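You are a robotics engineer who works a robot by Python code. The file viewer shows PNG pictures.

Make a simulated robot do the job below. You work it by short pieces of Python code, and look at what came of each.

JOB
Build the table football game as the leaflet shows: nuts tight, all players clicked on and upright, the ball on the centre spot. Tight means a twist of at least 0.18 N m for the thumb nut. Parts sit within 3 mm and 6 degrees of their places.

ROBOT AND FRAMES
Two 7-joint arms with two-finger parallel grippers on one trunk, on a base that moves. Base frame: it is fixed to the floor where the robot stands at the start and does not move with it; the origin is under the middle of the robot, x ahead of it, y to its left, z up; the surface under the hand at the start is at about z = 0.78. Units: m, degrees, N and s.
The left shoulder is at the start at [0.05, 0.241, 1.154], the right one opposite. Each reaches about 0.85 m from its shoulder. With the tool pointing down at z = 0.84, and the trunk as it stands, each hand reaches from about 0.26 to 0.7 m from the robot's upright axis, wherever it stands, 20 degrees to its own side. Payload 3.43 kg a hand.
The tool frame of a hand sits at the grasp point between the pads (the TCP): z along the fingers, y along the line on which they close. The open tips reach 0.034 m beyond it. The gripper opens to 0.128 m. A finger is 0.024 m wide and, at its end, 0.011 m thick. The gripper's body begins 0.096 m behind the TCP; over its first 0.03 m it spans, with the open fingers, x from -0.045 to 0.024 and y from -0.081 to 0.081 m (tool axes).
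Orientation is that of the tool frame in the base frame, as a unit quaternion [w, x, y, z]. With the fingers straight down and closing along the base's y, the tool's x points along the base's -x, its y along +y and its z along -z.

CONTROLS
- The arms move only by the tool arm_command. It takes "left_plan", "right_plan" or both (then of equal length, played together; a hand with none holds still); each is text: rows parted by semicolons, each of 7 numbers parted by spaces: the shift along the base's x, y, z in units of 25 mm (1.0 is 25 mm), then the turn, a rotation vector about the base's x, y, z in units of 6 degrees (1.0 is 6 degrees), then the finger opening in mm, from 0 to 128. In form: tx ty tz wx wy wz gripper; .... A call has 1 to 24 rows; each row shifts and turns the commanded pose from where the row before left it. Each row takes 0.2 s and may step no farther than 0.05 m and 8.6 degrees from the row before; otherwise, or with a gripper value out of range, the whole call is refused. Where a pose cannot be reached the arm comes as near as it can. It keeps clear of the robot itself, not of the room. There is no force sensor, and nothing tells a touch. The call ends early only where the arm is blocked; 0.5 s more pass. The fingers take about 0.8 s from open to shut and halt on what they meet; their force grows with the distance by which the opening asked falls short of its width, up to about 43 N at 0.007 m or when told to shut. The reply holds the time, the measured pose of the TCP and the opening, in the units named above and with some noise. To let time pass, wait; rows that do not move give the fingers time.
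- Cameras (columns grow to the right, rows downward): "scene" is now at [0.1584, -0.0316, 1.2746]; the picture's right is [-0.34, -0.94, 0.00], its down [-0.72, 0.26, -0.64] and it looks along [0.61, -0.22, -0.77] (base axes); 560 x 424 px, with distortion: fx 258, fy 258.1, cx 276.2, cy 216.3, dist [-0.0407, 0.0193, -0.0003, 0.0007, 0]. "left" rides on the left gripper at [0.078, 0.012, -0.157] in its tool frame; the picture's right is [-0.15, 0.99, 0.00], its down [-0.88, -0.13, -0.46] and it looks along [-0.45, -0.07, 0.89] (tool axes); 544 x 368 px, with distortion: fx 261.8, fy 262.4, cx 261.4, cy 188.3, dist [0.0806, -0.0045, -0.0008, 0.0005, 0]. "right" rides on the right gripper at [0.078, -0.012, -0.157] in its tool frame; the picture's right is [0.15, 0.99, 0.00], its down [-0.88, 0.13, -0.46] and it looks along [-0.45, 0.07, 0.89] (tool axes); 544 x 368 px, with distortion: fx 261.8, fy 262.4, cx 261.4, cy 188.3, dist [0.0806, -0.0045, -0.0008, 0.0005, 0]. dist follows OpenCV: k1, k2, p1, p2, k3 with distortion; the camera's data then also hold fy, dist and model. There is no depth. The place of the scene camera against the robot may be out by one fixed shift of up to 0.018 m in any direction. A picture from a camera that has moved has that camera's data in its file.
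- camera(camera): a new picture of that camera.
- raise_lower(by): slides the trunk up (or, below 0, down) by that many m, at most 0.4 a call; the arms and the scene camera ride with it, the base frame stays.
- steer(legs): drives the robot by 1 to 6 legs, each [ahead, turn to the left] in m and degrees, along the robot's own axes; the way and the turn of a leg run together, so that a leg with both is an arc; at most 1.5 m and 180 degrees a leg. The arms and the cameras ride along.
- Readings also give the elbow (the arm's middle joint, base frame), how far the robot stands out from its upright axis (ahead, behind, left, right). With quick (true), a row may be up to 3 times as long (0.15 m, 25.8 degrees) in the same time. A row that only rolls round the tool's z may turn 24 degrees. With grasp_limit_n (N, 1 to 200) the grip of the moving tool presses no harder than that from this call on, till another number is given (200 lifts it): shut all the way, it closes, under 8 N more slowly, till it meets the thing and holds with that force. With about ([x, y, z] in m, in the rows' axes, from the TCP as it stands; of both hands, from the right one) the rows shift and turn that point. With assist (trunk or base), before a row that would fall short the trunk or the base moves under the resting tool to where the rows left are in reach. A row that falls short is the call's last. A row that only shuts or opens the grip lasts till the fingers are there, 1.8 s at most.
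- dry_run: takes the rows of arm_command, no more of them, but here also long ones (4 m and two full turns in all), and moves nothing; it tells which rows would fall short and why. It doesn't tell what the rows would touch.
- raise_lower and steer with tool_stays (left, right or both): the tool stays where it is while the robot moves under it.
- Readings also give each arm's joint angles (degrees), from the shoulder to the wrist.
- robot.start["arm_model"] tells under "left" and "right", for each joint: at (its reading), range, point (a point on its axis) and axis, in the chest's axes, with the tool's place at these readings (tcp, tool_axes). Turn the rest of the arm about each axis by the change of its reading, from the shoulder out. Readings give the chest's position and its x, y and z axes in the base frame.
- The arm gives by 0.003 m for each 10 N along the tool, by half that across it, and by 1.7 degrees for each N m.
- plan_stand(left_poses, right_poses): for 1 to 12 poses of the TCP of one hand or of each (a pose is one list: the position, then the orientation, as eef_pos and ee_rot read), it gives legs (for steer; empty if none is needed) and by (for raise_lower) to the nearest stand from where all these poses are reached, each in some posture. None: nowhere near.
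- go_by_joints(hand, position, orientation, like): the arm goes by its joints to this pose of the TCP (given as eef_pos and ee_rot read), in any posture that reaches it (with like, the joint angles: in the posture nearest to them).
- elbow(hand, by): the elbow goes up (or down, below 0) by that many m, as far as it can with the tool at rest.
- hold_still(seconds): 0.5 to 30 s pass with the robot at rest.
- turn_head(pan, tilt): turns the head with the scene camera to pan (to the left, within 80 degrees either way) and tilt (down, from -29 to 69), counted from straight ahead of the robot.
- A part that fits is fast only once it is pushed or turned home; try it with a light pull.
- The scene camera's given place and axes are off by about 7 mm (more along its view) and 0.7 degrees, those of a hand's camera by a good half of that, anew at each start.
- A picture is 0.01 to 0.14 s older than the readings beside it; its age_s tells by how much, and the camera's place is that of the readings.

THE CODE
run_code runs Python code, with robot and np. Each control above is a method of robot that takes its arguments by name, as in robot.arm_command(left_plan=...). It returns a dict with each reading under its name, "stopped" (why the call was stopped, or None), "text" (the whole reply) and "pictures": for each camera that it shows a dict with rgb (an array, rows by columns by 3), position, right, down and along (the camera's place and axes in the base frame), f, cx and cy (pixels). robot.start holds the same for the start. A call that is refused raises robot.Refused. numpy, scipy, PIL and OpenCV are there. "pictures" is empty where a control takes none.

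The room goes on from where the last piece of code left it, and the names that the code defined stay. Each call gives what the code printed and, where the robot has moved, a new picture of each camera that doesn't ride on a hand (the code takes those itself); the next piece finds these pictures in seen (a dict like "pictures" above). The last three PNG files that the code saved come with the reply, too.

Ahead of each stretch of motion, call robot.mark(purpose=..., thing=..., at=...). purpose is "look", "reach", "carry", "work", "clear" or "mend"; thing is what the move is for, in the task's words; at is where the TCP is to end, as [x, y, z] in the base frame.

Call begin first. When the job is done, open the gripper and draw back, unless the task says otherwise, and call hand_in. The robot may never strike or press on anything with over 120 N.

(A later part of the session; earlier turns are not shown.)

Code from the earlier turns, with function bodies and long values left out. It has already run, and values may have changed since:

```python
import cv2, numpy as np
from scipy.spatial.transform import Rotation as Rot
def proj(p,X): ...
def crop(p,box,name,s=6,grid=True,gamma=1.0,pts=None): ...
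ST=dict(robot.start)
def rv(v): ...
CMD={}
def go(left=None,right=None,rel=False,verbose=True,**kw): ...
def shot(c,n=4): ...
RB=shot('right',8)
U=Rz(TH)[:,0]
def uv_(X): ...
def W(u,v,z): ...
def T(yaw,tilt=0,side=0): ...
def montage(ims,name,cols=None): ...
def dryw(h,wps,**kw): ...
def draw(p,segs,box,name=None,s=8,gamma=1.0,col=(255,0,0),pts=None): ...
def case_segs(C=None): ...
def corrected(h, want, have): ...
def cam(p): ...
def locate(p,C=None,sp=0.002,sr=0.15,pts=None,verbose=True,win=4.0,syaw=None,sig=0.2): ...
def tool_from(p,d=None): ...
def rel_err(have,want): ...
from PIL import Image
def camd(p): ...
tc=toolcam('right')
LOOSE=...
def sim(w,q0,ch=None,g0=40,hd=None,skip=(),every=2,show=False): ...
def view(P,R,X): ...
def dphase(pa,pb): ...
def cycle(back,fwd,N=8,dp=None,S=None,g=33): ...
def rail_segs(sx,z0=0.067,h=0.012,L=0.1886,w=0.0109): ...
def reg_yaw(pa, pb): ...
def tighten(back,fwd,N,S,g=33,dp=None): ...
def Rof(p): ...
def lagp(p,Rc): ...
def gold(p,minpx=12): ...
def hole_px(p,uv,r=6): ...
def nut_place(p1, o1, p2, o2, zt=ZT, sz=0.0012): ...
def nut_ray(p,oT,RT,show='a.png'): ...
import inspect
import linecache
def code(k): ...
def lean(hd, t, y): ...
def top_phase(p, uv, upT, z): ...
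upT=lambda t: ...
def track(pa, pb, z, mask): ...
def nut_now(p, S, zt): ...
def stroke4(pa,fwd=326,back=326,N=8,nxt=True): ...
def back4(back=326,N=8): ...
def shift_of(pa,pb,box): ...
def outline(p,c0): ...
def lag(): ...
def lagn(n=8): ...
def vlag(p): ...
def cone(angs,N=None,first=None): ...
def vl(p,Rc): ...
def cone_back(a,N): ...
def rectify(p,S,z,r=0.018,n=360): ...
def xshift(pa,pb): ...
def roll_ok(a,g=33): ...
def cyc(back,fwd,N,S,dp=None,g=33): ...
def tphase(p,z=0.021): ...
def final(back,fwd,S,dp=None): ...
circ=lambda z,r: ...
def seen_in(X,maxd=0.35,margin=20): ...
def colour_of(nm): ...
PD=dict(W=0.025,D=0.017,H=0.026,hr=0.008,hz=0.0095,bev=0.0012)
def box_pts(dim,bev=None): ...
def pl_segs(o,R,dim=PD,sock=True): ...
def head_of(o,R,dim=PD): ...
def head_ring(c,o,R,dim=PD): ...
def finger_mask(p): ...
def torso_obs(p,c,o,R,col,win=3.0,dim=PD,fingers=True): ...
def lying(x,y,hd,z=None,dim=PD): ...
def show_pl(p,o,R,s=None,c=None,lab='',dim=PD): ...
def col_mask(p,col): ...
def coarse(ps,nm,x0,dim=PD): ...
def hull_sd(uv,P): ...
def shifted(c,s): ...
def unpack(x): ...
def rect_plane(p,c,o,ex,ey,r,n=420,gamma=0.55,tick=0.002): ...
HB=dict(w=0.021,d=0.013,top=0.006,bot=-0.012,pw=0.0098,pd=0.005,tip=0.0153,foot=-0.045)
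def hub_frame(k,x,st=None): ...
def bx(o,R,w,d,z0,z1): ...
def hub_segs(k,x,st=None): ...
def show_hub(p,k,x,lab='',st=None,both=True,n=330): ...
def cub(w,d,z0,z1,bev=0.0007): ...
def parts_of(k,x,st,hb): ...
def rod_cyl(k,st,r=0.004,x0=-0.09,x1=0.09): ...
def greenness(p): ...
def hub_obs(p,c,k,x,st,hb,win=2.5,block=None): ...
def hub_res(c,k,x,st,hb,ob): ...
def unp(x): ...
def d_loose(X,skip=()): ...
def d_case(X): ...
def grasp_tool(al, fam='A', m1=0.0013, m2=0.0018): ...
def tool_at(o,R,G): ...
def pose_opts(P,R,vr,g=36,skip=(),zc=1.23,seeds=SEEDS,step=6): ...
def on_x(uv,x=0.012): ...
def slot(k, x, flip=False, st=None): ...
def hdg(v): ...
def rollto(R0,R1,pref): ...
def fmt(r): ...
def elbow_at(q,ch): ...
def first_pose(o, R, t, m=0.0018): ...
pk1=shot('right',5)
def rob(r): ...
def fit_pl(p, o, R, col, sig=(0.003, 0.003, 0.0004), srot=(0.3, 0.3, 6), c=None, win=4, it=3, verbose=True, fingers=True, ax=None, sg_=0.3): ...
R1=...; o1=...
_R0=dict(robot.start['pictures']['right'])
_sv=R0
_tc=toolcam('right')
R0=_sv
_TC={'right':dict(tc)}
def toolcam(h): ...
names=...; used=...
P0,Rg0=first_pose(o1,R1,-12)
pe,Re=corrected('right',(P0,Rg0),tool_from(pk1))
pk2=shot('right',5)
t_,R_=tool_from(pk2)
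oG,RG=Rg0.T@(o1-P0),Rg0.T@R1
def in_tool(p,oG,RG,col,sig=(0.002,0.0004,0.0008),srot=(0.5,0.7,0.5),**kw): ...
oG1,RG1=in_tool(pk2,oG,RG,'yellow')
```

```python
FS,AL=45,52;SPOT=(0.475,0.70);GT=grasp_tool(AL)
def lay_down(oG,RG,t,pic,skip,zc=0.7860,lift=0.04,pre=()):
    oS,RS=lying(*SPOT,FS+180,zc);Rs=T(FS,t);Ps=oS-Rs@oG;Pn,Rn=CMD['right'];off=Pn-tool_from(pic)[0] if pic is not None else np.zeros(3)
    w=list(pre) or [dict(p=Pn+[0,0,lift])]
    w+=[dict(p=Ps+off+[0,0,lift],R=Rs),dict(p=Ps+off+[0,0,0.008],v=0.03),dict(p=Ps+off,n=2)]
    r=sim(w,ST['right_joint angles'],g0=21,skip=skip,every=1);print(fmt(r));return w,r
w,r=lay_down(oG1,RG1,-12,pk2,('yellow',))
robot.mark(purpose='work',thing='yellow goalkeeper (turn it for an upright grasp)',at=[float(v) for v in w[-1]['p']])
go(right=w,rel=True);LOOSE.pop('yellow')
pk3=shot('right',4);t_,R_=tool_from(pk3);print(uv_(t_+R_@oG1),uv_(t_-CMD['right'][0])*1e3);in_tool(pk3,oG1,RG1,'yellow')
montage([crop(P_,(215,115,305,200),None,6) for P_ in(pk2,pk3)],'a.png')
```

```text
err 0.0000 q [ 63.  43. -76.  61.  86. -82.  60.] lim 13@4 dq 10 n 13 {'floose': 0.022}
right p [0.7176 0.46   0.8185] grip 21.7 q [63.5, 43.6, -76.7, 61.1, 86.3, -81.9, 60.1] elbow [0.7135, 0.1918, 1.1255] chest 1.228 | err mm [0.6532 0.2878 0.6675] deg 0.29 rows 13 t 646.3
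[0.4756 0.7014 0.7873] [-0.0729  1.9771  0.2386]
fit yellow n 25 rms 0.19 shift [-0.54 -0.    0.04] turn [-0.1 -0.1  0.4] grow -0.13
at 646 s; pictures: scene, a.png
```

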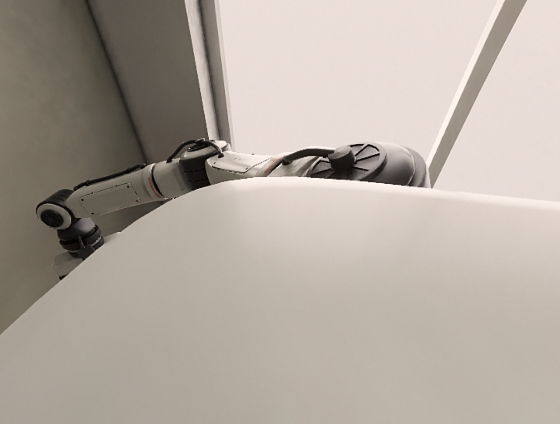

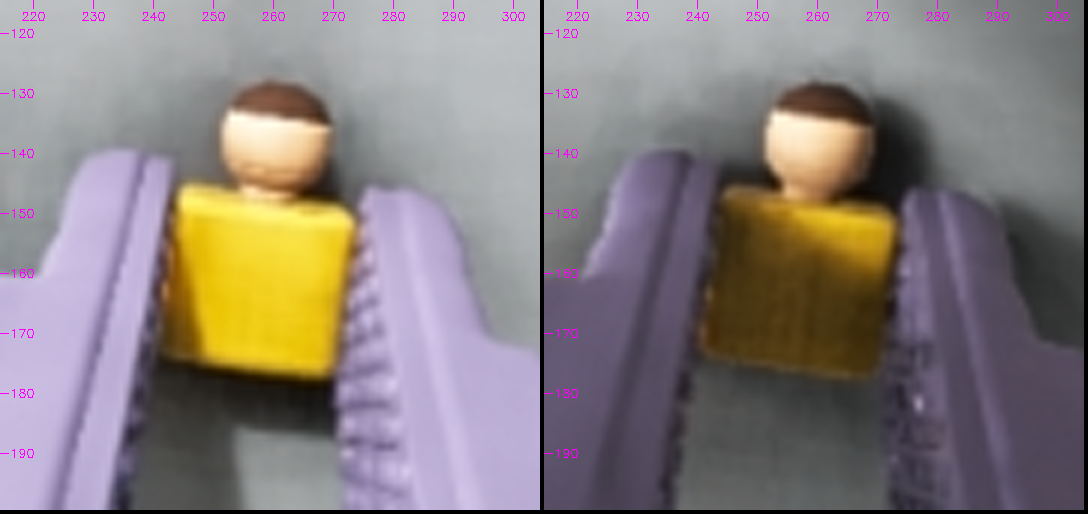

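```python
def swing(o,R,t0,off,g=33,up_=0.0015,n=3):
    Pf,Rf=tool_at(o,R,GT);tipf=Pf+Rf[:,2]*0.034;Pn,Rn=CMD['right'];tip0=Pn-off+Rn[:,2]*0.034;f=hdg(R[:,2])+180;w=[]
    for k in range(1,n+1):
        s=k/n;t=t0+(AL-t0)*s;Rk=T(f,t);tip=tip0+(tipf-tip0)*s;tip[2]=o[2]-PD['D']/2+0.0013+0.012*abs(np.sin(np.radians(t)))+(up_ if k==n else 0.003)
        w.append(dict(p=tip-Rk[:,2]*0.034+off,R=Rk,g=g))
    return w
def flat(o,R): return lying(*uv_(o)[:2],hdg(R[:,2]),o[2])
go(right=[dict(g=33,n=1,gnow=True)],rel=True)
pk4=shot('right',5);t_,R_=tool_from(pk4);o2,R2=fit_pl(pk4,*flat(t_+R_@oG1,R_@RG1),'yellow',sig=(0.002,0.002,0.0004));off=CMD['right'][0]-t_
w=swing(o2,R2,-12,off);r=sim(w,ST['right_joint angles'],g0=33,every=1);print(fmt(r))
go(right=w,rel=True)
pk5=shot('right',6);t_,R_=tool_from(pk5)
o3,R3=fit_pl(pk5,o2,R2,'yellow',sig=(0.0012,0.0012,0.002),srot=(0.3,0.3,1.5))
oT3,RT3=R_.T@(o3-t_),R_.T@R3;oTw,RTw=-GT[1].T@GT[0],GT[1].T
print('in tool',(oT3*1e3).round(2),'want',(oTw*1e3).round(2),'player axes err',(RTw.T@(oT3-oTw)*1e3).round(2),np.degrees(Rot.from_matrix(RTw.T@RT3).as_rotvec()).round(1))
montage([show_pl(pk4,o2,R2),show_pl(pk5,o3,R3),crop(pk5,(220,115,300,195),None,5,gamma=0.7)],'a.png')
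```

```text
right p [0.7176 0.46   0.8185] grip 32.4 q [63.4, 43.6, -76.7, 61.1, 86.3, -81.9, 60.1] elbow [0.7133, 0.1889, 1.1253] chest 1.228 | err mm [0.6532 0.2878 0.6675] deg 0.29 rows 1 t 647.0
fit yellow n 55 rms 0.31 shift [0.66 0.24 0.01] turn [ 0.1 -0.2  0.1] grow -0.09
err 0.0000 q [ 56.  42. -99. 102.  10. -93. 124.] lim 21@6 dq 10 n 9 {'floose': 0.031}
right p [0.6891 0.4472 0.8141] grip 32.4 q [56.1, 41.9, -99.5, 102.1, 10.0, -93.3, 123.9] elbow [0.7009, 0.1832, 1.0921] chest 1.228 | err mm [ 1.3917 -0.302   0.6333] deg 0.36 rows 10 t 649.4
fit yellow n 37 rms 0.19 shift [ 0.7  -0.89 -0.82] turn [-0.1  0.   0.2] grow 0.02
in tool [ 4.69 -0.   37.85] want [ 3.4   0.   36.11] player axes err [ 0.   -2.09 -0.58] [-0.1  0.4  0.1]
at 649 s; pictures: scene, a.png
```

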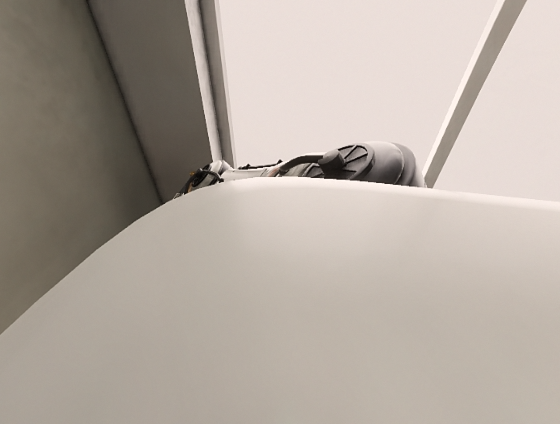

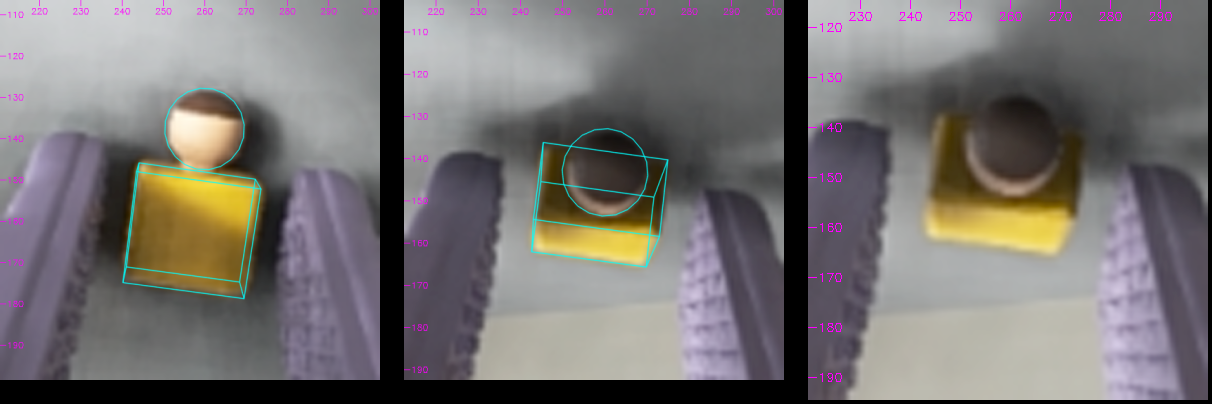

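```python
Pn,Rn=CMD['right'];dT=oT3-oTw
go(right=[dict(p=Pn+Rn@dT*0.9,g=28,n=1,blend=0),dict(g=0,n=1,gnow=True)],rel=True,grasp_limit_n=30)
pk6=shot('right',6)
def held(p,col,o0=None,R0=None,sig=(0.0004,0.002,0.0008),srot=(0.5,0.5,0.5),**kw):
    c=dict(tc);c['rgb']=p['rgb'];o,R=fit_pl(p,oTw if o0 is None else o0,RTw if R0 is None else R0,col,sig,srot,c=c,ax=RTw,**kw)
    print('   held: off in player axes (across, chest, up)',(RTw.T@(o-oTw)*1e3).round(2),'turn',np.degrees(Rot.from_matrix(RTw.T@R).as_rotvec()).round(1));return o,R
oH,RH=held(pk6,'yellow');montage([show_pl(pk6,oH,RH,c=tc),crop(pk6,(220,115,300,195),None,5,gamma=0.7)],'a.png')
def tool_for(k,x,oH,RH,up_=0.,back=0.,st=None,flip=True):
    o,R=slot(k,x,flip,st);Rt=R@RH.T;return o+R[:,2]*up_+R[:,1]*back-Rt@oH,Rt
Pq,Rq=tool_for('rk',0,oH,RH);Pn,Rn=CMD['right']
for b_ in(0.015,0.02,0.025,-0.02):
    Ph,_=tool_for('rk',0,oH,RH,0.02,b_);o_,R_=hub_frame('rk',0);print(b_,view(Ph,Rq,[o_+R_[:,2]*HB['tip'],o_+R_[:,2]*HB['top'],o_+R_[:,2]*HB['foot']])[0].tolist())
```

```text
right p [0.6884 0.4488 0.8111] grip 21.3 q [55.9, 42.0, -99.2, 101.8, 10.1, -92.6, 123.9] elbow [0.699, 0.1786, 1.0894] chest 1.228 | err mm [ 0.2056  1.1046 -0.4865] deg 0.35 rows 2 t 650.3
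fit yellow n 16 rms 0.12 shift [-0.    0.45 -0.04] turn [-0.   0.1  0.2] grow -0.03
   held: off in player axes (across, chest, up) [-0.    0.45 -0.04] turn [-0.   0.1  0.2]
0.015 [[258.0, 145.0], [257.0, 149.0], [253.0, 165.0]]
0.02 [[259.0, 140.0], [258.0, 143.0], [254.0, 160.0]]
0.025 [[259.0, 134.0], [258.0, 138.0], [255.0, 156.0]]
-0.02 [[253.0, 186.0], [252.0, 188.0], [250.0, 197.0]]
at 650 s; pictures: scene, a.png
```

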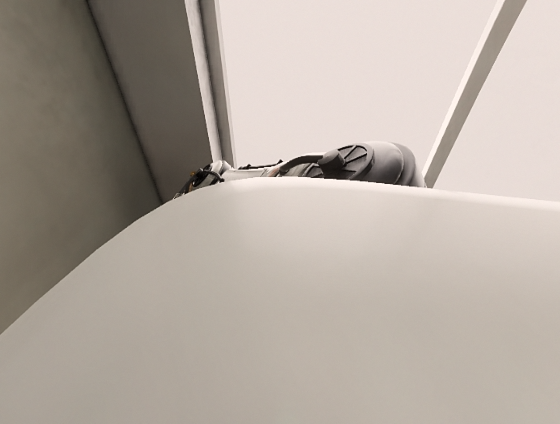

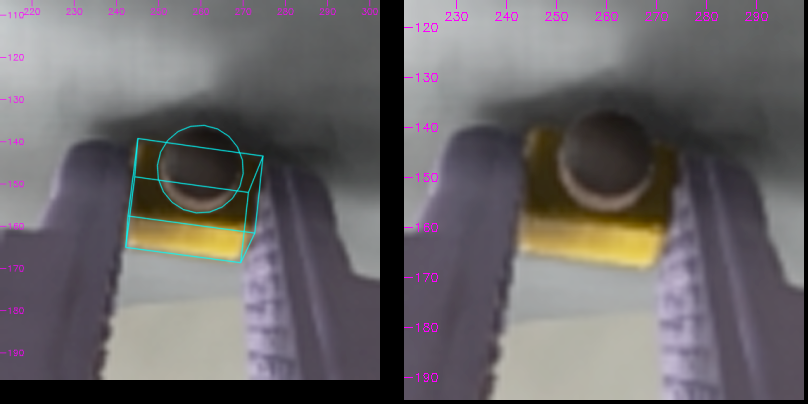

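```python
def carry_plan(k,x,oH,RH,back=0.034,up_=0.022):
    Pq,Rq=tool_for(k,x,oH,RH);Ph,_=tool_for(k,x,oH,RH,up_,back);Pn,Rn=CMD['right']
    w=[dict(p=Pn+[0,0,0.04]),dict(p=W(0.62,0.62,0.97),R=T(-12,5)),dict(p=Ph+[0,0,0.045]-0.03*U,R=Rq),dict(p=Ph,v=0.03)]
    r=sim(w+[dict(p=Pq+[0,0,0.012]),dict(p=Pq)],ST['right_joint angles'],g0=21,every=1);print(fmt(r),'leaf %.3f'%r['c']['leaf']);return w,r,Pq,Rq
w,r,Pq,Rq=carry_plan('rk',0,oH,RH);dryw('right',w+[dict(p=Pq)])
robot.mark(purpose='carry',thing='yellow goalkeeper',at=[float(v) for v in Pq])
go(right=w,rel=True)
pk7=shot('right',6);locate(pk7,win=6);oH,RH=held(pk7,'yellow',oH,RH)
draw(camd(pk7),case_segs()+hub_segs('rk',0),(0,0,544,368),'r.png',2.4)
montage([show_hub(pk7,'rk',0,n=450),crop(pk7,(220,100,300,180),None,6)],'a.png')
```

```text
err 0.0000 q [  74.   92. -109.   71.  149.  -26.  117.] lim 14@5 dq 10 n 25 {'fcase': 0.036, 'frods': 0.008, 'floose': 0.046} leaf 0.116
dry: every row is in reach
right p [0.9839 0.2225 0.904 ] grip 21.2 q [72.4, 99.8, -105.4, 77.5, 144.0, -26.7, 119.2] elbow [0.7147, -0.0787, 1.2318] chest 1.226 | err mm [ 2.5194  0.2568 -0.2588] deg 0.37 rows 24 t 655.6
locate: n 92 rms 0.05 d mm [ 0.42 -0.59 -0.47] deg [ 0.03 -0.06  0.06] sd [0.6  0.53 0.17]
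fit yellow n 16 rms 0.07 shift [-0.   -0.3  -0.01] turn [-0.   0.   0.1] grow -0.06
   held: off in player axes (across, chest, up) [-0.    0.15 -0.05] turn [-0.   0.1  0.3]
at 656 s; pictures: scene, r.png, a.png
```

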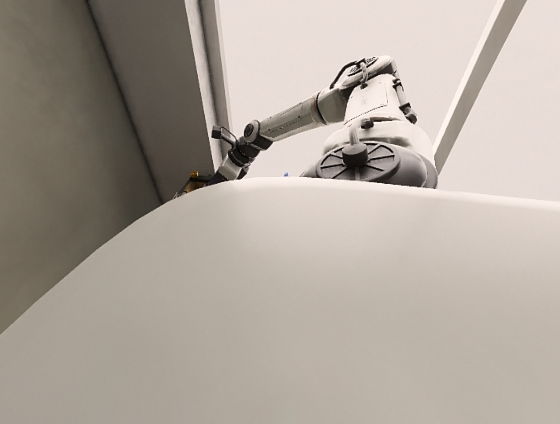

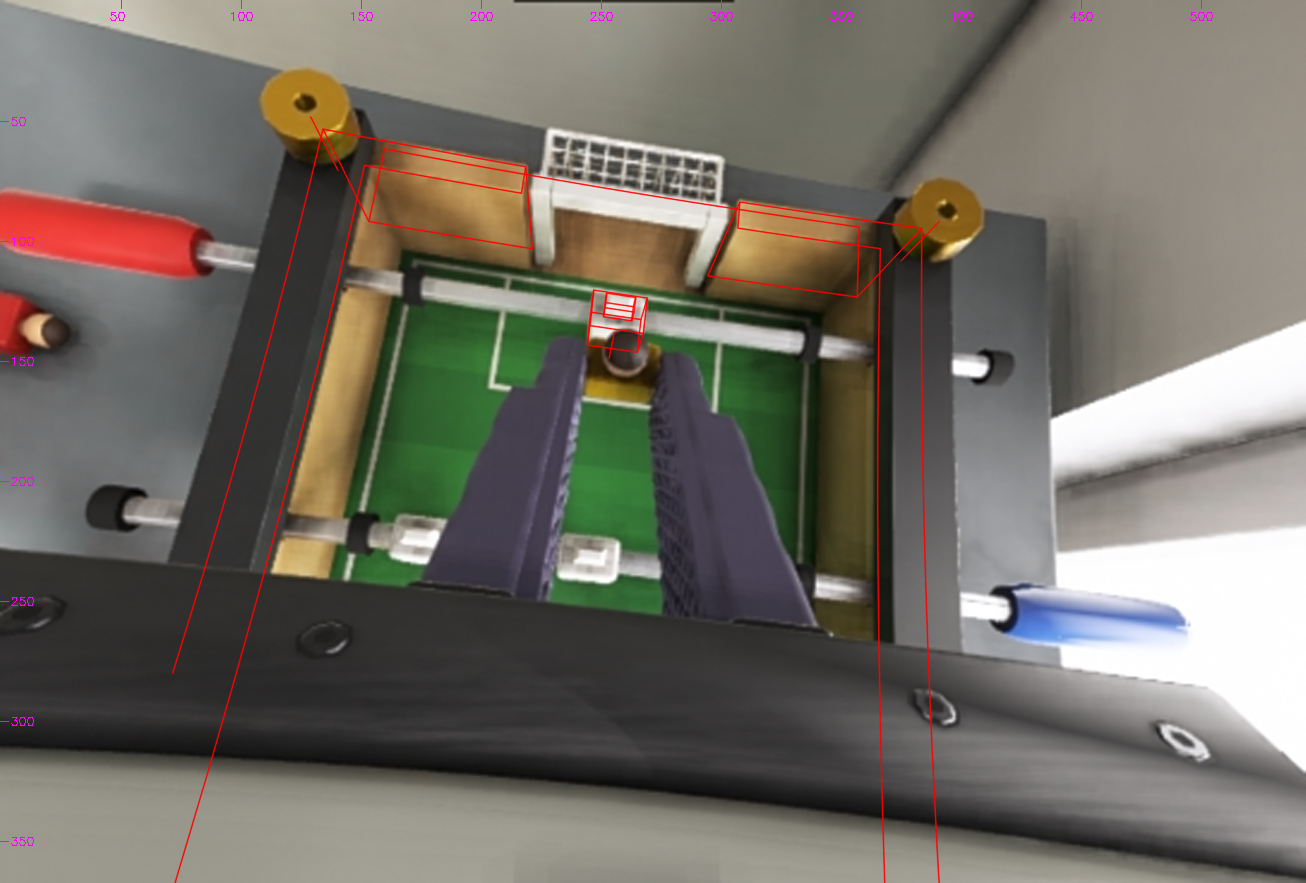

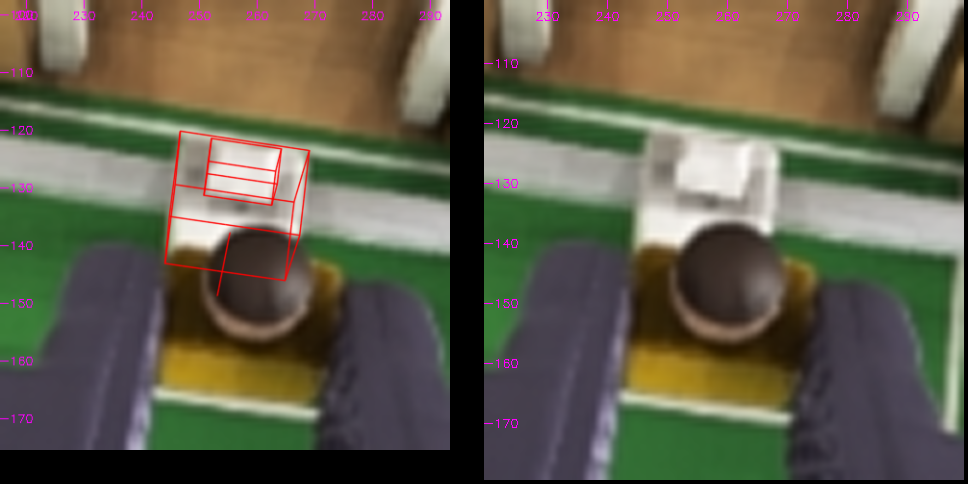

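```python
import inspect
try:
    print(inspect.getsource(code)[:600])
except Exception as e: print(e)
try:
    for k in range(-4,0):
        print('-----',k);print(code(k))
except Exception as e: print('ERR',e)
Image.fromarray(cv2.resize(pk7['rgb'],None,fx=2,fy=2,interpolation=cv2.INTER_CUBIC)).save('a.png')
```

```text
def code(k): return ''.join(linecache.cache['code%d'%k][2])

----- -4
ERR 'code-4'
at 656 s; pictures: a.png
```

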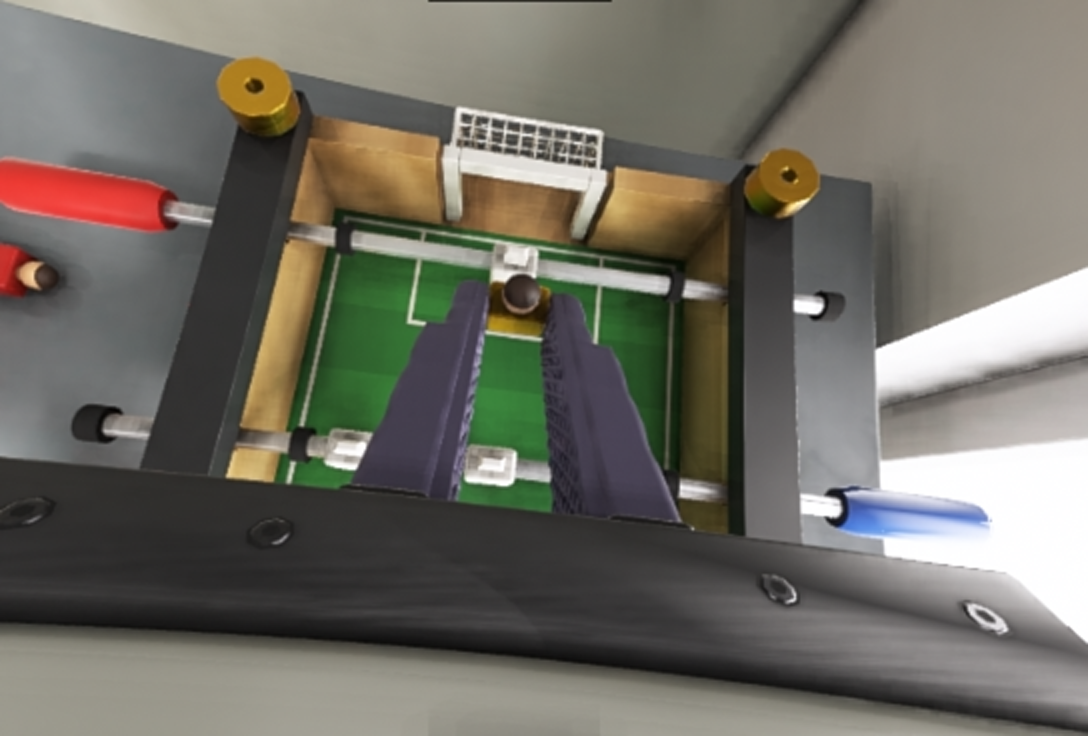

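```python
ks=sorted(int(k[4:]) for k in linecache.cache if k.startswith('code') and k[4:].isdigit())
hits=[k for k in ks if 'leaflet' in code(k).lower() or 'LEAF' in code(k)][:14];print(hits)
ims=[]
for n in['S0','S5','R4','R5','R6','R7','R8','R9','L1','L2','cR1','cS3']:
    im=cv2.resize(globals()[n]['rgb'],(400,280));im=np.ascontiguousarray(im);cv2.putText(im,n,(5,20),0,.7,(255,0,255),2);ims.append(im)
montage(ims,'a.png',4)
import os;print([f for f in os.listdir('.') if f.endswith('png')])
```

```text
[5, 6, 7, 8, 9, 10, 11, 19, 287]
['r.png', 'a.png', 'c.png', 's.png', 'scene.png', 'n.png', 'left.png', 'b.png', 'right.png']
at 656 s; pictures: a.png
```

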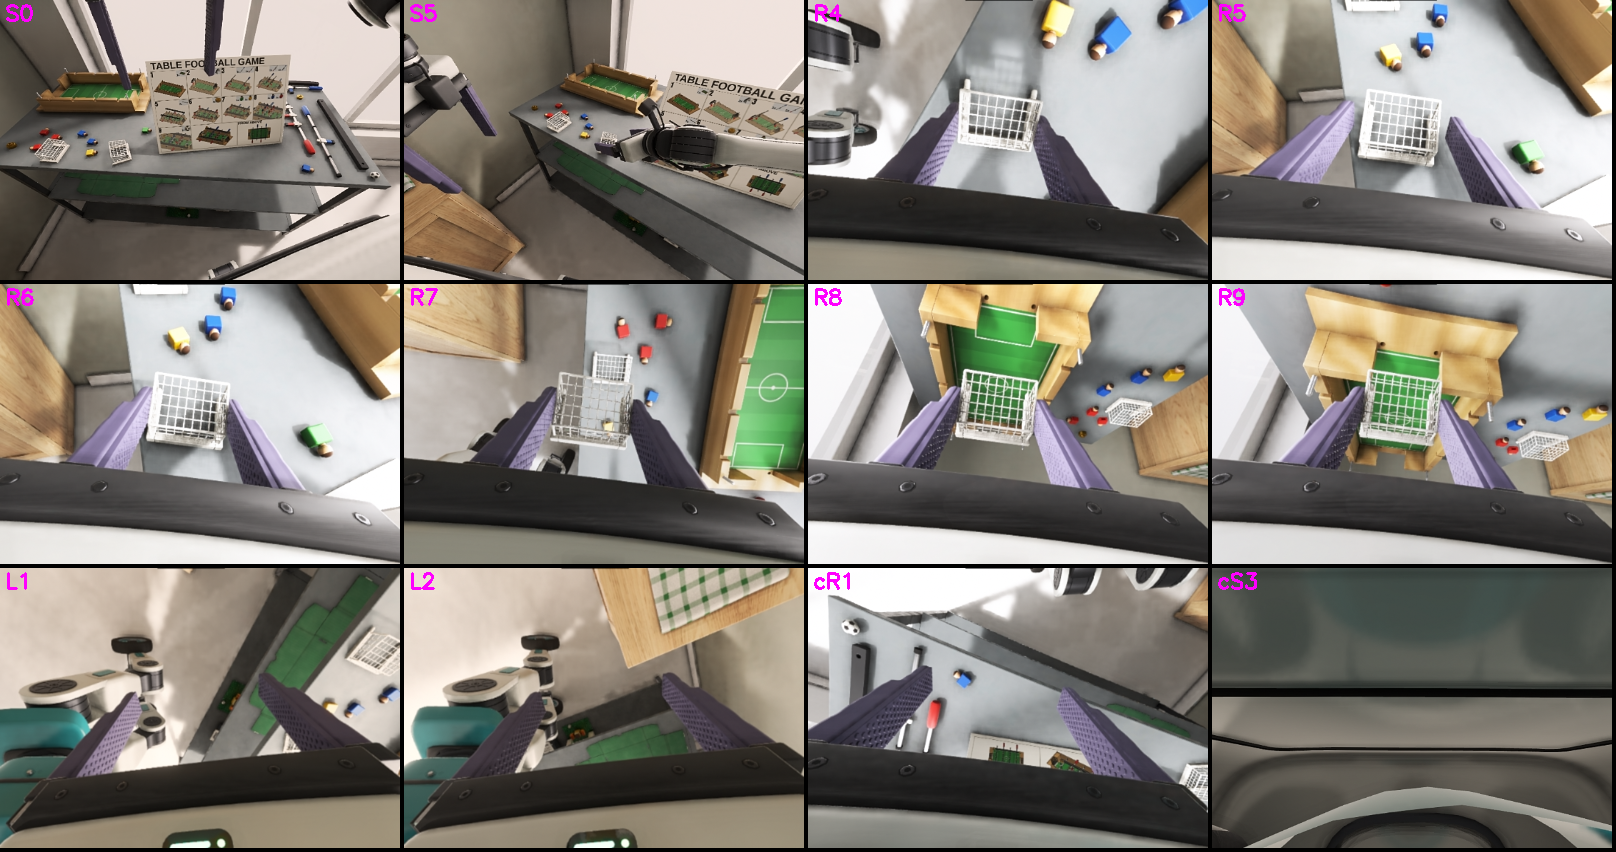

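```python
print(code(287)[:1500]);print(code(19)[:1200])
ims=[]
for n in['cS0','cS1','cS2','cS4','S6','S7','RA','RB','cR0','cR2','cR3','L3']:
    im=cv2.resize(globals()[n]['rgb'],(400,280));im=np.ascontiguousarray(im);cv2.putText(im,n,(5,20),0,.7,(255,0,255),2);ims.append(im)
montage(ims,'a.png',4)
```

```text
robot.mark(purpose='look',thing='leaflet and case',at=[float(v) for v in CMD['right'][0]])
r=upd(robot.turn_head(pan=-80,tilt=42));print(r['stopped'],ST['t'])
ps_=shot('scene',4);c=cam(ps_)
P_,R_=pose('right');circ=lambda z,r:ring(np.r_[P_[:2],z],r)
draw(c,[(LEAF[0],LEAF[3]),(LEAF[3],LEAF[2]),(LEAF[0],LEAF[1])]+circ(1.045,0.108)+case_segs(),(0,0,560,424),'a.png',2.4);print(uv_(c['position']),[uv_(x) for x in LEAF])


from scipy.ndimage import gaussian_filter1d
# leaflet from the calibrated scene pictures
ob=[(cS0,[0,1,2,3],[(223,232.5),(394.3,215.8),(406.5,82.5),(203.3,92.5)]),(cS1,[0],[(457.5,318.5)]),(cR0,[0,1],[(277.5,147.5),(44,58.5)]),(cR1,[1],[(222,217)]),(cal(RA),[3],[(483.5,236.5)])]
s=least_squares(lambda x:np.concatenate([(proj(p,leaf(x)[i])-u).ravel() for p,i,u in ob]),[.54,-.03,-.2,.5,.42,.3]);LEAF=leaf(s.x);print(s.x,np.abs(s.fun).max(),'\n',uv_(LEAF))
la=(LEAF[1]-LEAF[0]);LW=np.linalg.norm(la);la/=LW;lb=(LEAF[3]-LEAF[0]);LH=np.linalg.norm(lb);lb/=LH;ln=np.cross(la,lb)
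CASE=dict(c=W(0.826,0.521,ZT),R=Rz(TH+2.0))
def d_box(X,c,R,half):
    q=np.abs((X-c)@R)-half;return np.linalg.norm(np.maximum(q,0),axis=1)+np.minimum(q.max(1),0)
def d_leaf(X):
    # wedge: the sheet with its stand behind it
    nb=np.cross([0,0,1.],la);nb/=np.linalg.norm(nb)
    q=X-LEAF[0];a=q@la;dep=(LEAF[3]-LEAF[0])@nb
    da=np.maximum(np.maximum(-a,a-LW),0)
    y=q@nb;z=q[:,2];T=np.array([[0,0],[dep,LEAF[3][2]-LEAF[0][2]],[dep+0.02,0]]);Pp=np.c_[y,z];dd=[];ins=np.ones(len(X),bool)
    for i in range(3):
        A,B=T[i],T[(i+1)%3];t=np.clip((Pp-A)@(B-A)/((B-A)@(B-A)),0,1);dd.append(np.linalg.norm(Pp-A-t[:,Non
at 656 s; pictures: a.png
```

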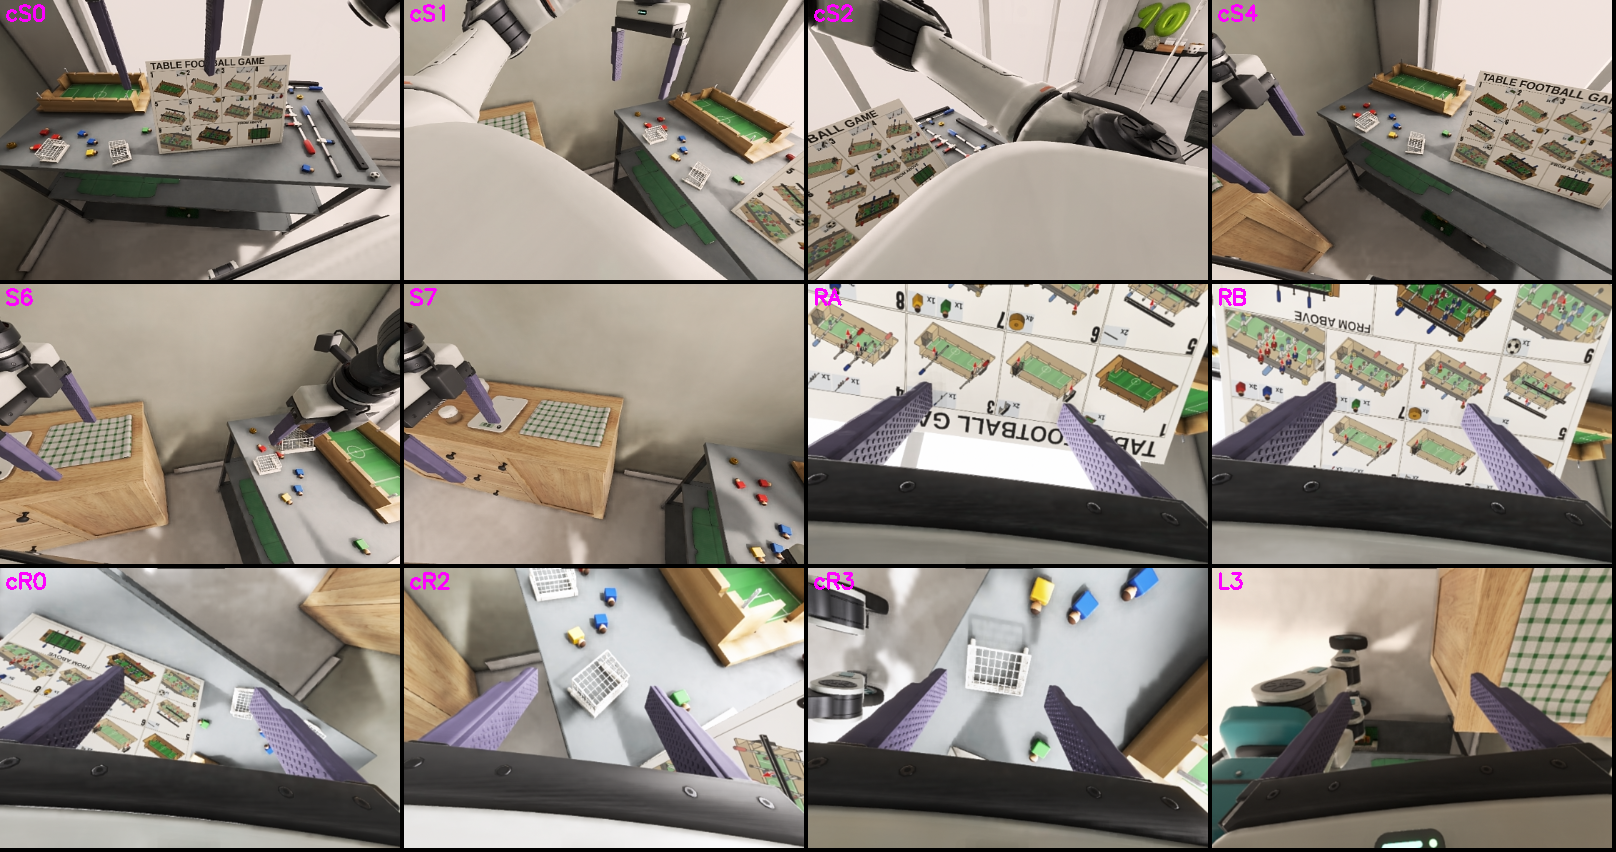

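```python
im=cv2.resize(RB['rgb'][0:220,0:544][::-1,::-1],None,fx=3,fy=3,interpolation=cv2.INTER_CUBIC);Image.fromarray(np.ascontiguousarray(im)).save('a.png')
im=cv2.resize(RB['rgb'][20:190,10:300][::-1,::-1],None,fx=5,fy=5,interpolation=cv2.INTER_CUBIC);Image.fromarray(np.ascontiguousarray(im)).save('b.png')
```

```text
at 656 s; pictures: a.png, b.png
```

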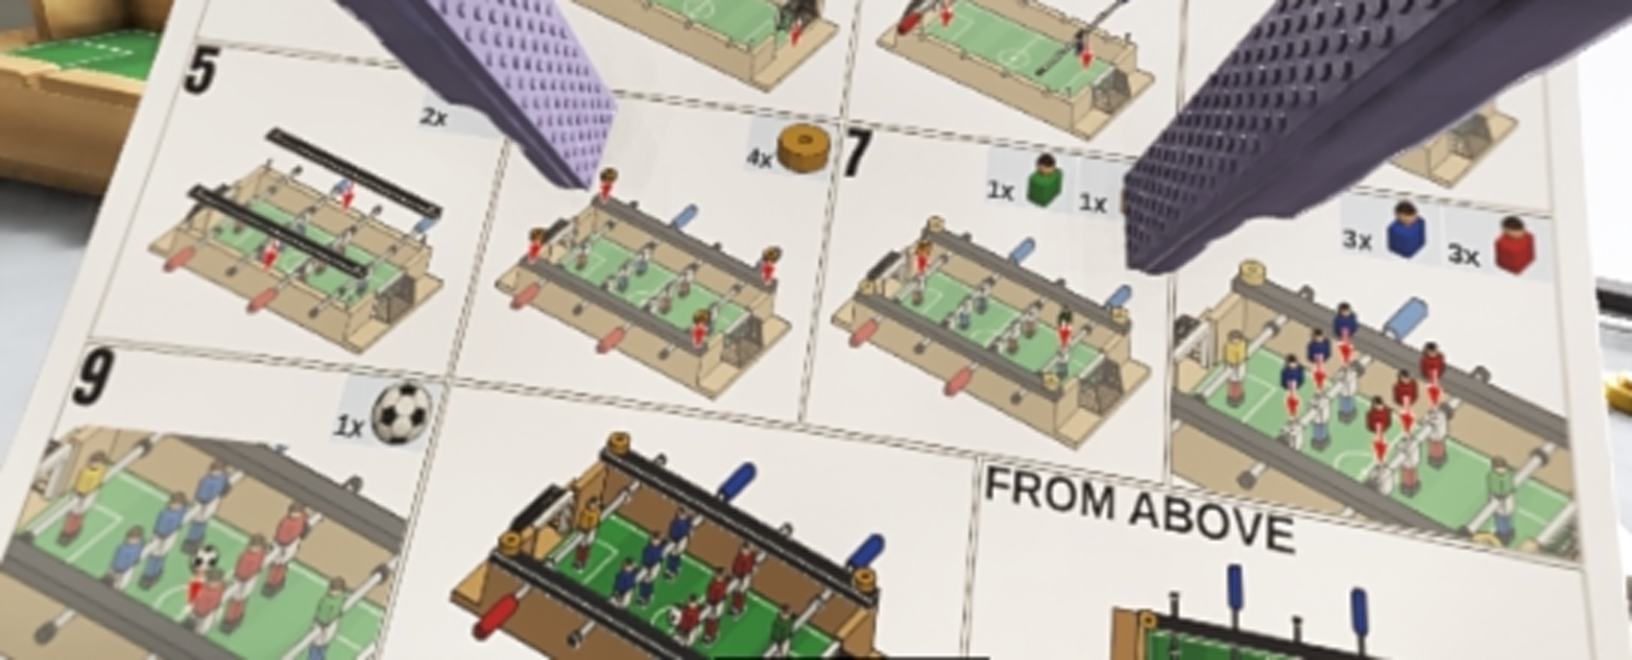

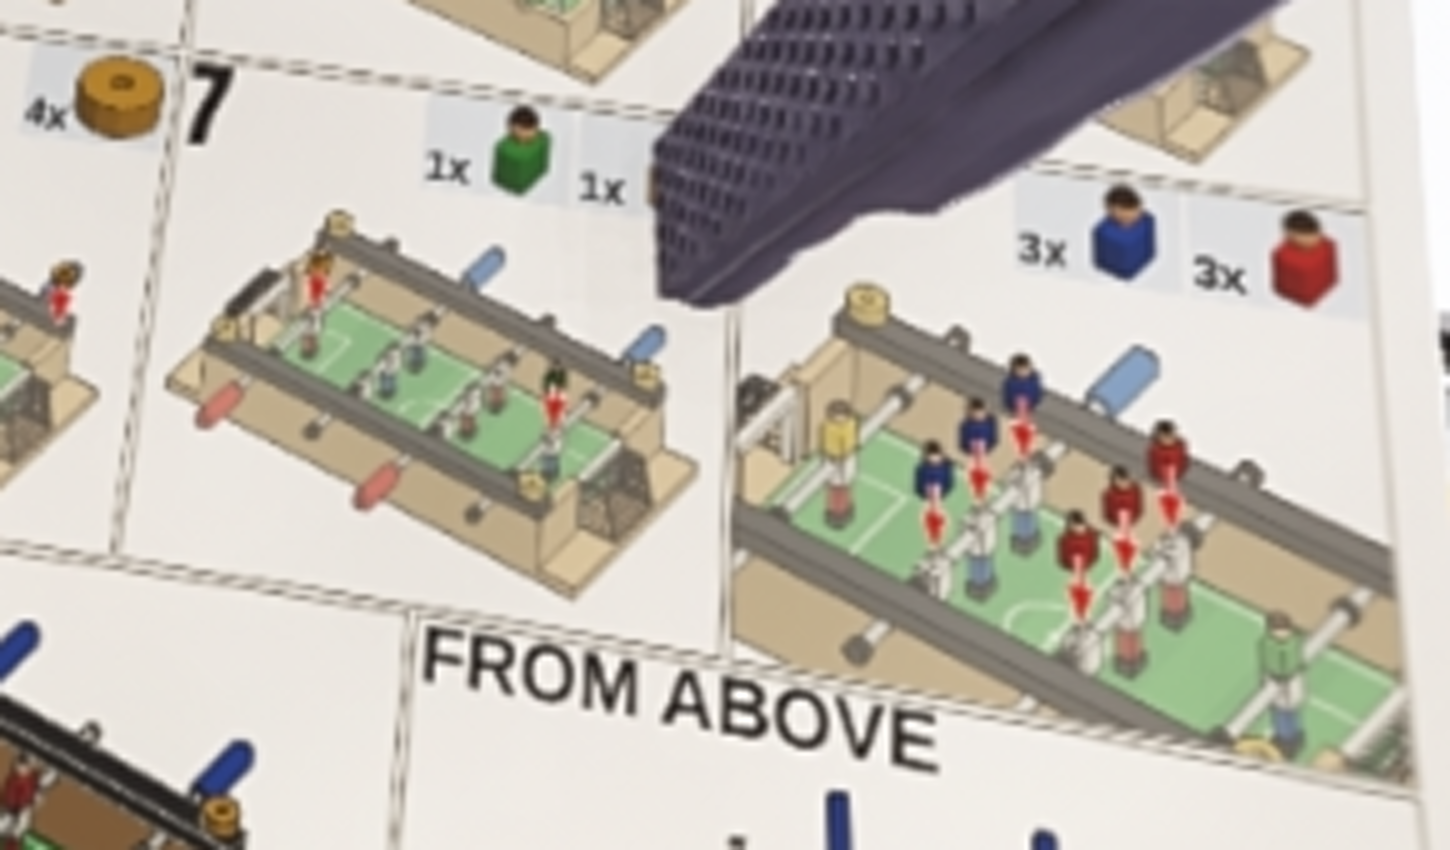

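```python
def approach(k,x,oH,RH,pic,up_=0.011):
    have=tool_from(pic);a=corrected('right',tool_for(k,x,oH,RH,up_+0.005,0.008),have);b=corrected('right',tool_for(k,x,oH,RH,up_),have)
    go(right=[dict(p=a[0],R=a[1],v=0.025,blend=0.3),dict(p=b[0],R=b[1],n=1.5)],rel=True)
def check(k,x,col,up_=0.011,n=6):
    global oH,RH
    p=shot('right',n);locate(p,win=6);oH,RH=held(p,col,oH,RH);rel_err(tool_from(p),tool_for(k,x,oH,RH,up_));return p
def show_ins(p,k,x,name='a.png'):
    c=camd(p);t_,R_=tool_from(p);o=t_+R_@oH;uv=proj(c,o[None])[0];b=(uv[0]-32,uv[1]-32,uv[0]+32,uv[1]+32)
    montage([draw(c,hub_segs(k,x)+pl_segs(o,R_@RH,PD),b,None,9,gamma=0.8,col=(255,0,0)),crop(p,b,None,9,gamma=0.8)],name)
approach('rk',0,oH,RH,pk7)
pk8=check('rk',0,'yellow');show_ins(pk8,'rk',0)
```

```text
right p [0.9938 0.2547 0.8951] grip 21.2 q [71.6, 93.7, -104.9, 72.3, 144.8, -26.5, 120.7] elbow [0.7308, -0.0516, 1.2215] chest 1.226 | err mm [ 1.7762  0.2814 -0.5623] deg 0.32 rows 4 t 656.6
locate: n 76 rms 0.04 d mm [ 1.68 -1.55  0.2 ] deg [ 0.03 -0.08  0.01] sd [0.66 0.49 0.14]
fit yellow n 15 rms 0.09 shift [-0.    0.07 -0.  ] turn [0.  0.  0.1] grow 0.00
   held: off in player axes (across, chest, up) [-0.    0.22 -0.05] turn [-0.   0.1  0.4]
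have-want (case axes) mm [ 0.08 -0.61 -1.02] deg [0.02 0.05 0.11]
at 657 s; pictures: scene, a.png
```

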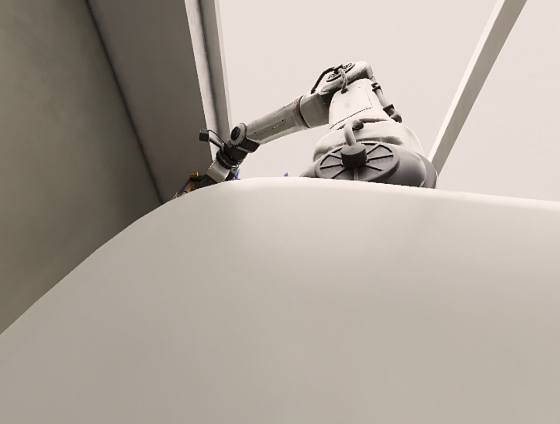

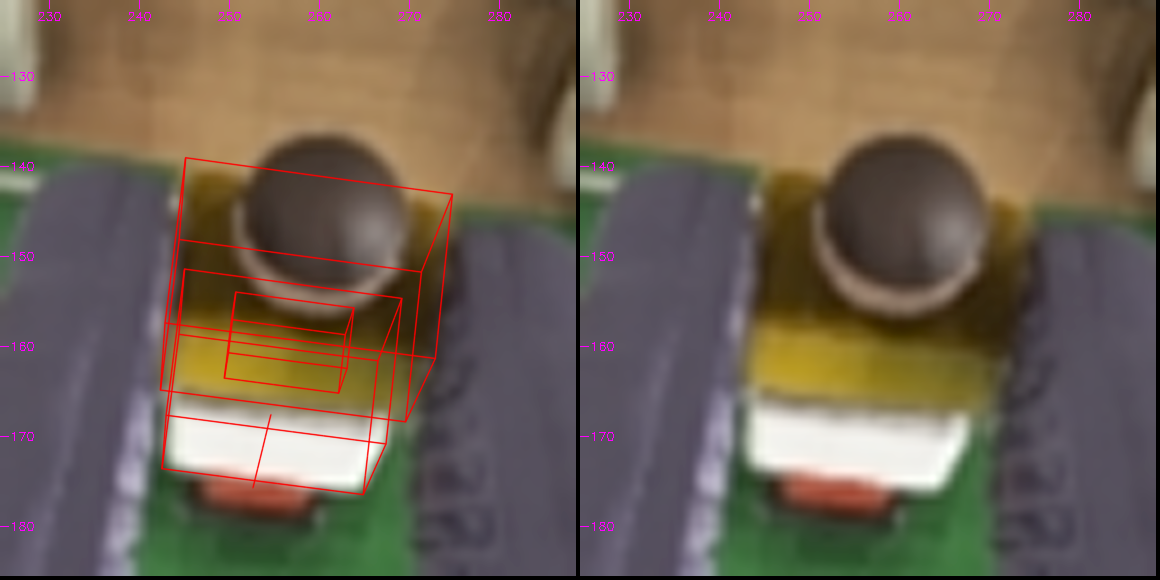

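```python
def blend_have(pic,k,x,up_,f=0.75):
    # measured tool pose, with only the share f of its error believed
    h=tool_from(pic);w=tool_for(k,x,oH,RH,up_);return w[0]+f*(h[0]-w[0]),rv(f*Rot.from_matrix(h[1]@w[1].T).as_rotvec())@w[1]
have=blend_have(pk8,'rk',0,0.011)
a=corrected('right',tool_for('rk',0,oH,RH,0.0095),have);b=corrected('right',tool_for('rk',0,oH,RH,0.0),have)
robot.mark(purpose='work',thing='yellow goalkeeper (click onto the peg)',at=[float(v) for v in b[0]])
go(right=[dict(p=a[0],R=a[1],n=1,blend=0),dict(p=b[0],R=b[1],n=4)],rel=True)
pk9=check('rk',0,'yellow',0.0);show_ins(pk9,'rk',0)
```

```text
right p [0.9922 0.2557 0.8859] grip 21.2 q [71.1, 92.6, -106.2, 71.4, 148.7, -25.4, 117.3] elbow [0.7331, -0.0462, 1.2188] chest 1.226 | err mm [-0.203   0.1374  0.4499] deg 0.47 rows 5 t 657.8
locate: n 82 rms 0.05 d mm [ 0.5  -1.36 -0.32] deg [-0.05 -0.11  0.18] sd [0.6  0.5  0.13]
fit yellow n 15 rms 0.06 shift [ 0.   -0.01  0.  ] turn [-0.  -0.  -0.1] grow 0.00
   held: off in player axes (across, chest, up) [-0.    0.21 -0.05] turn [-0.   0.1  0.3]
have-want (case axes) mm [-0.49 -0.47  1.31] deg [ 0.18 -0.13  0.08]
at 658 s; pictures: scene, a.png
```

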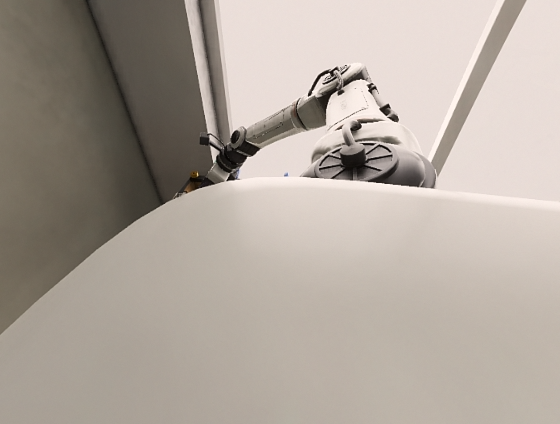

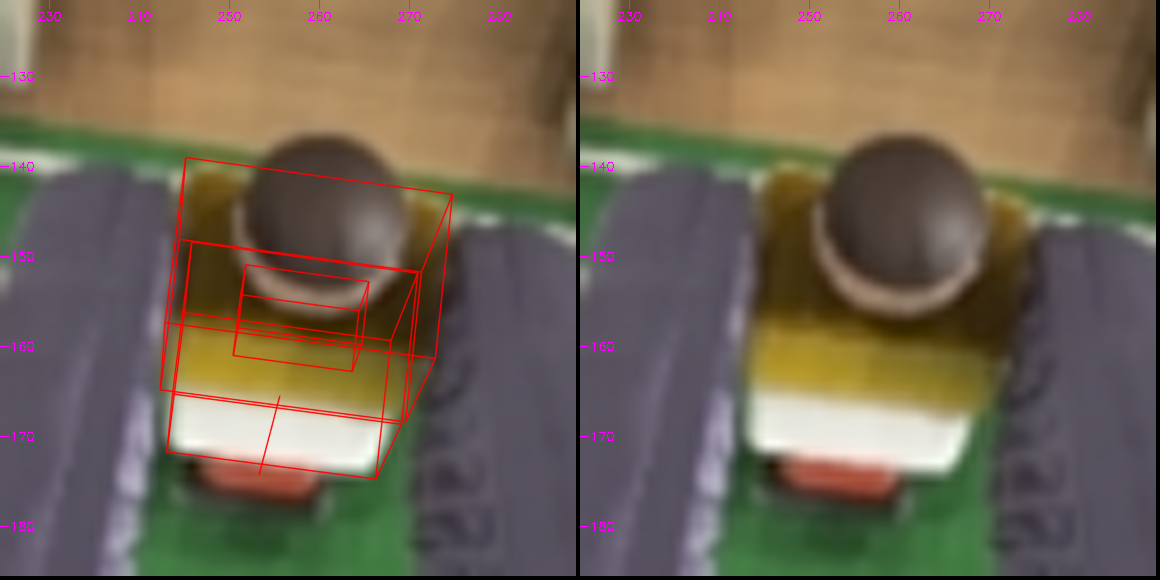

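```python
Pseat=CMD['right'][0].copy();ax_=hub_frame('rk',0)[1][:,2]
go(right=[dict(p=Pseat-0.004*ax_,n=2,blend=0)],rel=True)
pk10=check('rk',0,'yellow',0.0);show_ins(pk10,'rk',0)
```

```text
right p [0.9921 0.2554 0.8857] grip 21.2 q [70.9, 92.4, -106.6, 71.0, 150.7, -25.2, 115.5] elbow [0.732, -0.0469, 1.2195] chest 1.226 | err mm [-0.4014 -0.4168  4.2406] deg 0.75 rows 2 t 658.7
locate: n 82 rms 0.05 d mm [-0.51 -2.39 -1.11] deg [-0.   -0.08 -0.02] sd [0.58 0.47 0.13]
fit yellow n 15 rms 0.07 shift [ 0.    0.01 -0.  ] turn [ 0.  -0.  -0.1] grow 0.00
   held: off in player axes (across, chest, up) [-0.    0.22 -0.05] turn [-0.   0.1  0.3]
have-want (case axes) mm [-0.32 -0.68  1.09] deg [0.53 0.02 0.03]
at 659 s; pictures: scene, a.png
```

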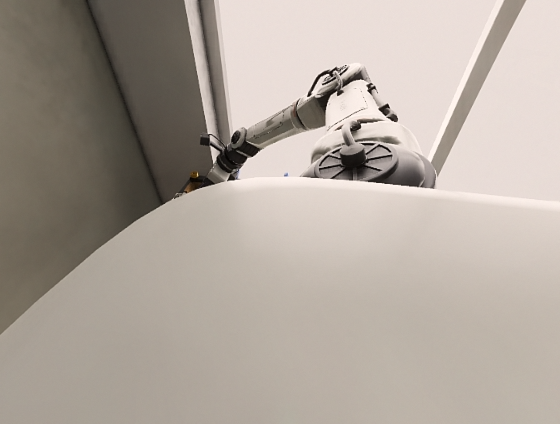

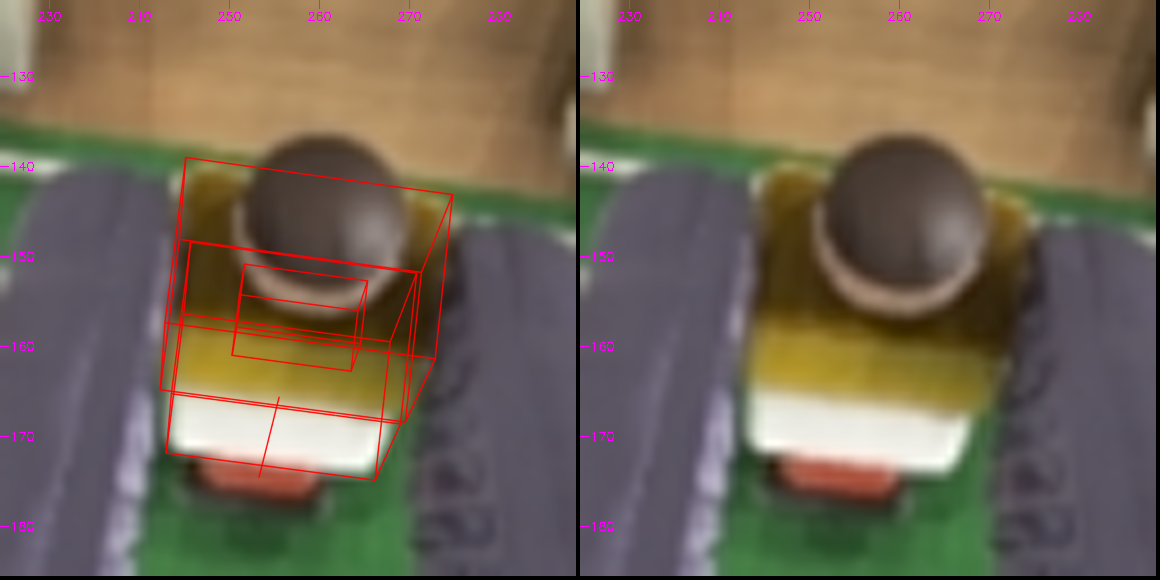

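```python
go(right=[dict(p=Pseat+0.0045*ax_,n=3,blend=0)],rel=True)
pk11=check('rk',0,'yellow',0.0);show_ins(pk11,'rk',0)
```

```text
right p [0.9943 0.2551 0.8881] grip 21.2 q [70.9, 92.8, -105.4, 71.6, 146.3, -25.9, 119.4] elbow [0.7336, -0.0485, 1.2191] chest 1.226 | err mm [ 2.0078 -0.1767 -1.8396] deg 0.46 rows 3 t 659.6
locate: n 83 rms 0.05 d mm [ 0.73 -1.71 -1.81] deg [ 0.01 -0.11  0.07] sd [0.61 0.48 0.13]
fit yellow n 15 rms 0.07 shift [ 0.   -0.04  0.  ] turn [-0. -0. -0.] grow -0.00
   held: off in player axes (across, chest, up) [-0.    0.18 -0.05] turn [-0.   0.1  0.2]
have-want (case axes) mm [-0.4  -0.68  2.41] deg [-0.3   0.01  0.03]
at 660 s; pictures: scene, a.png
```

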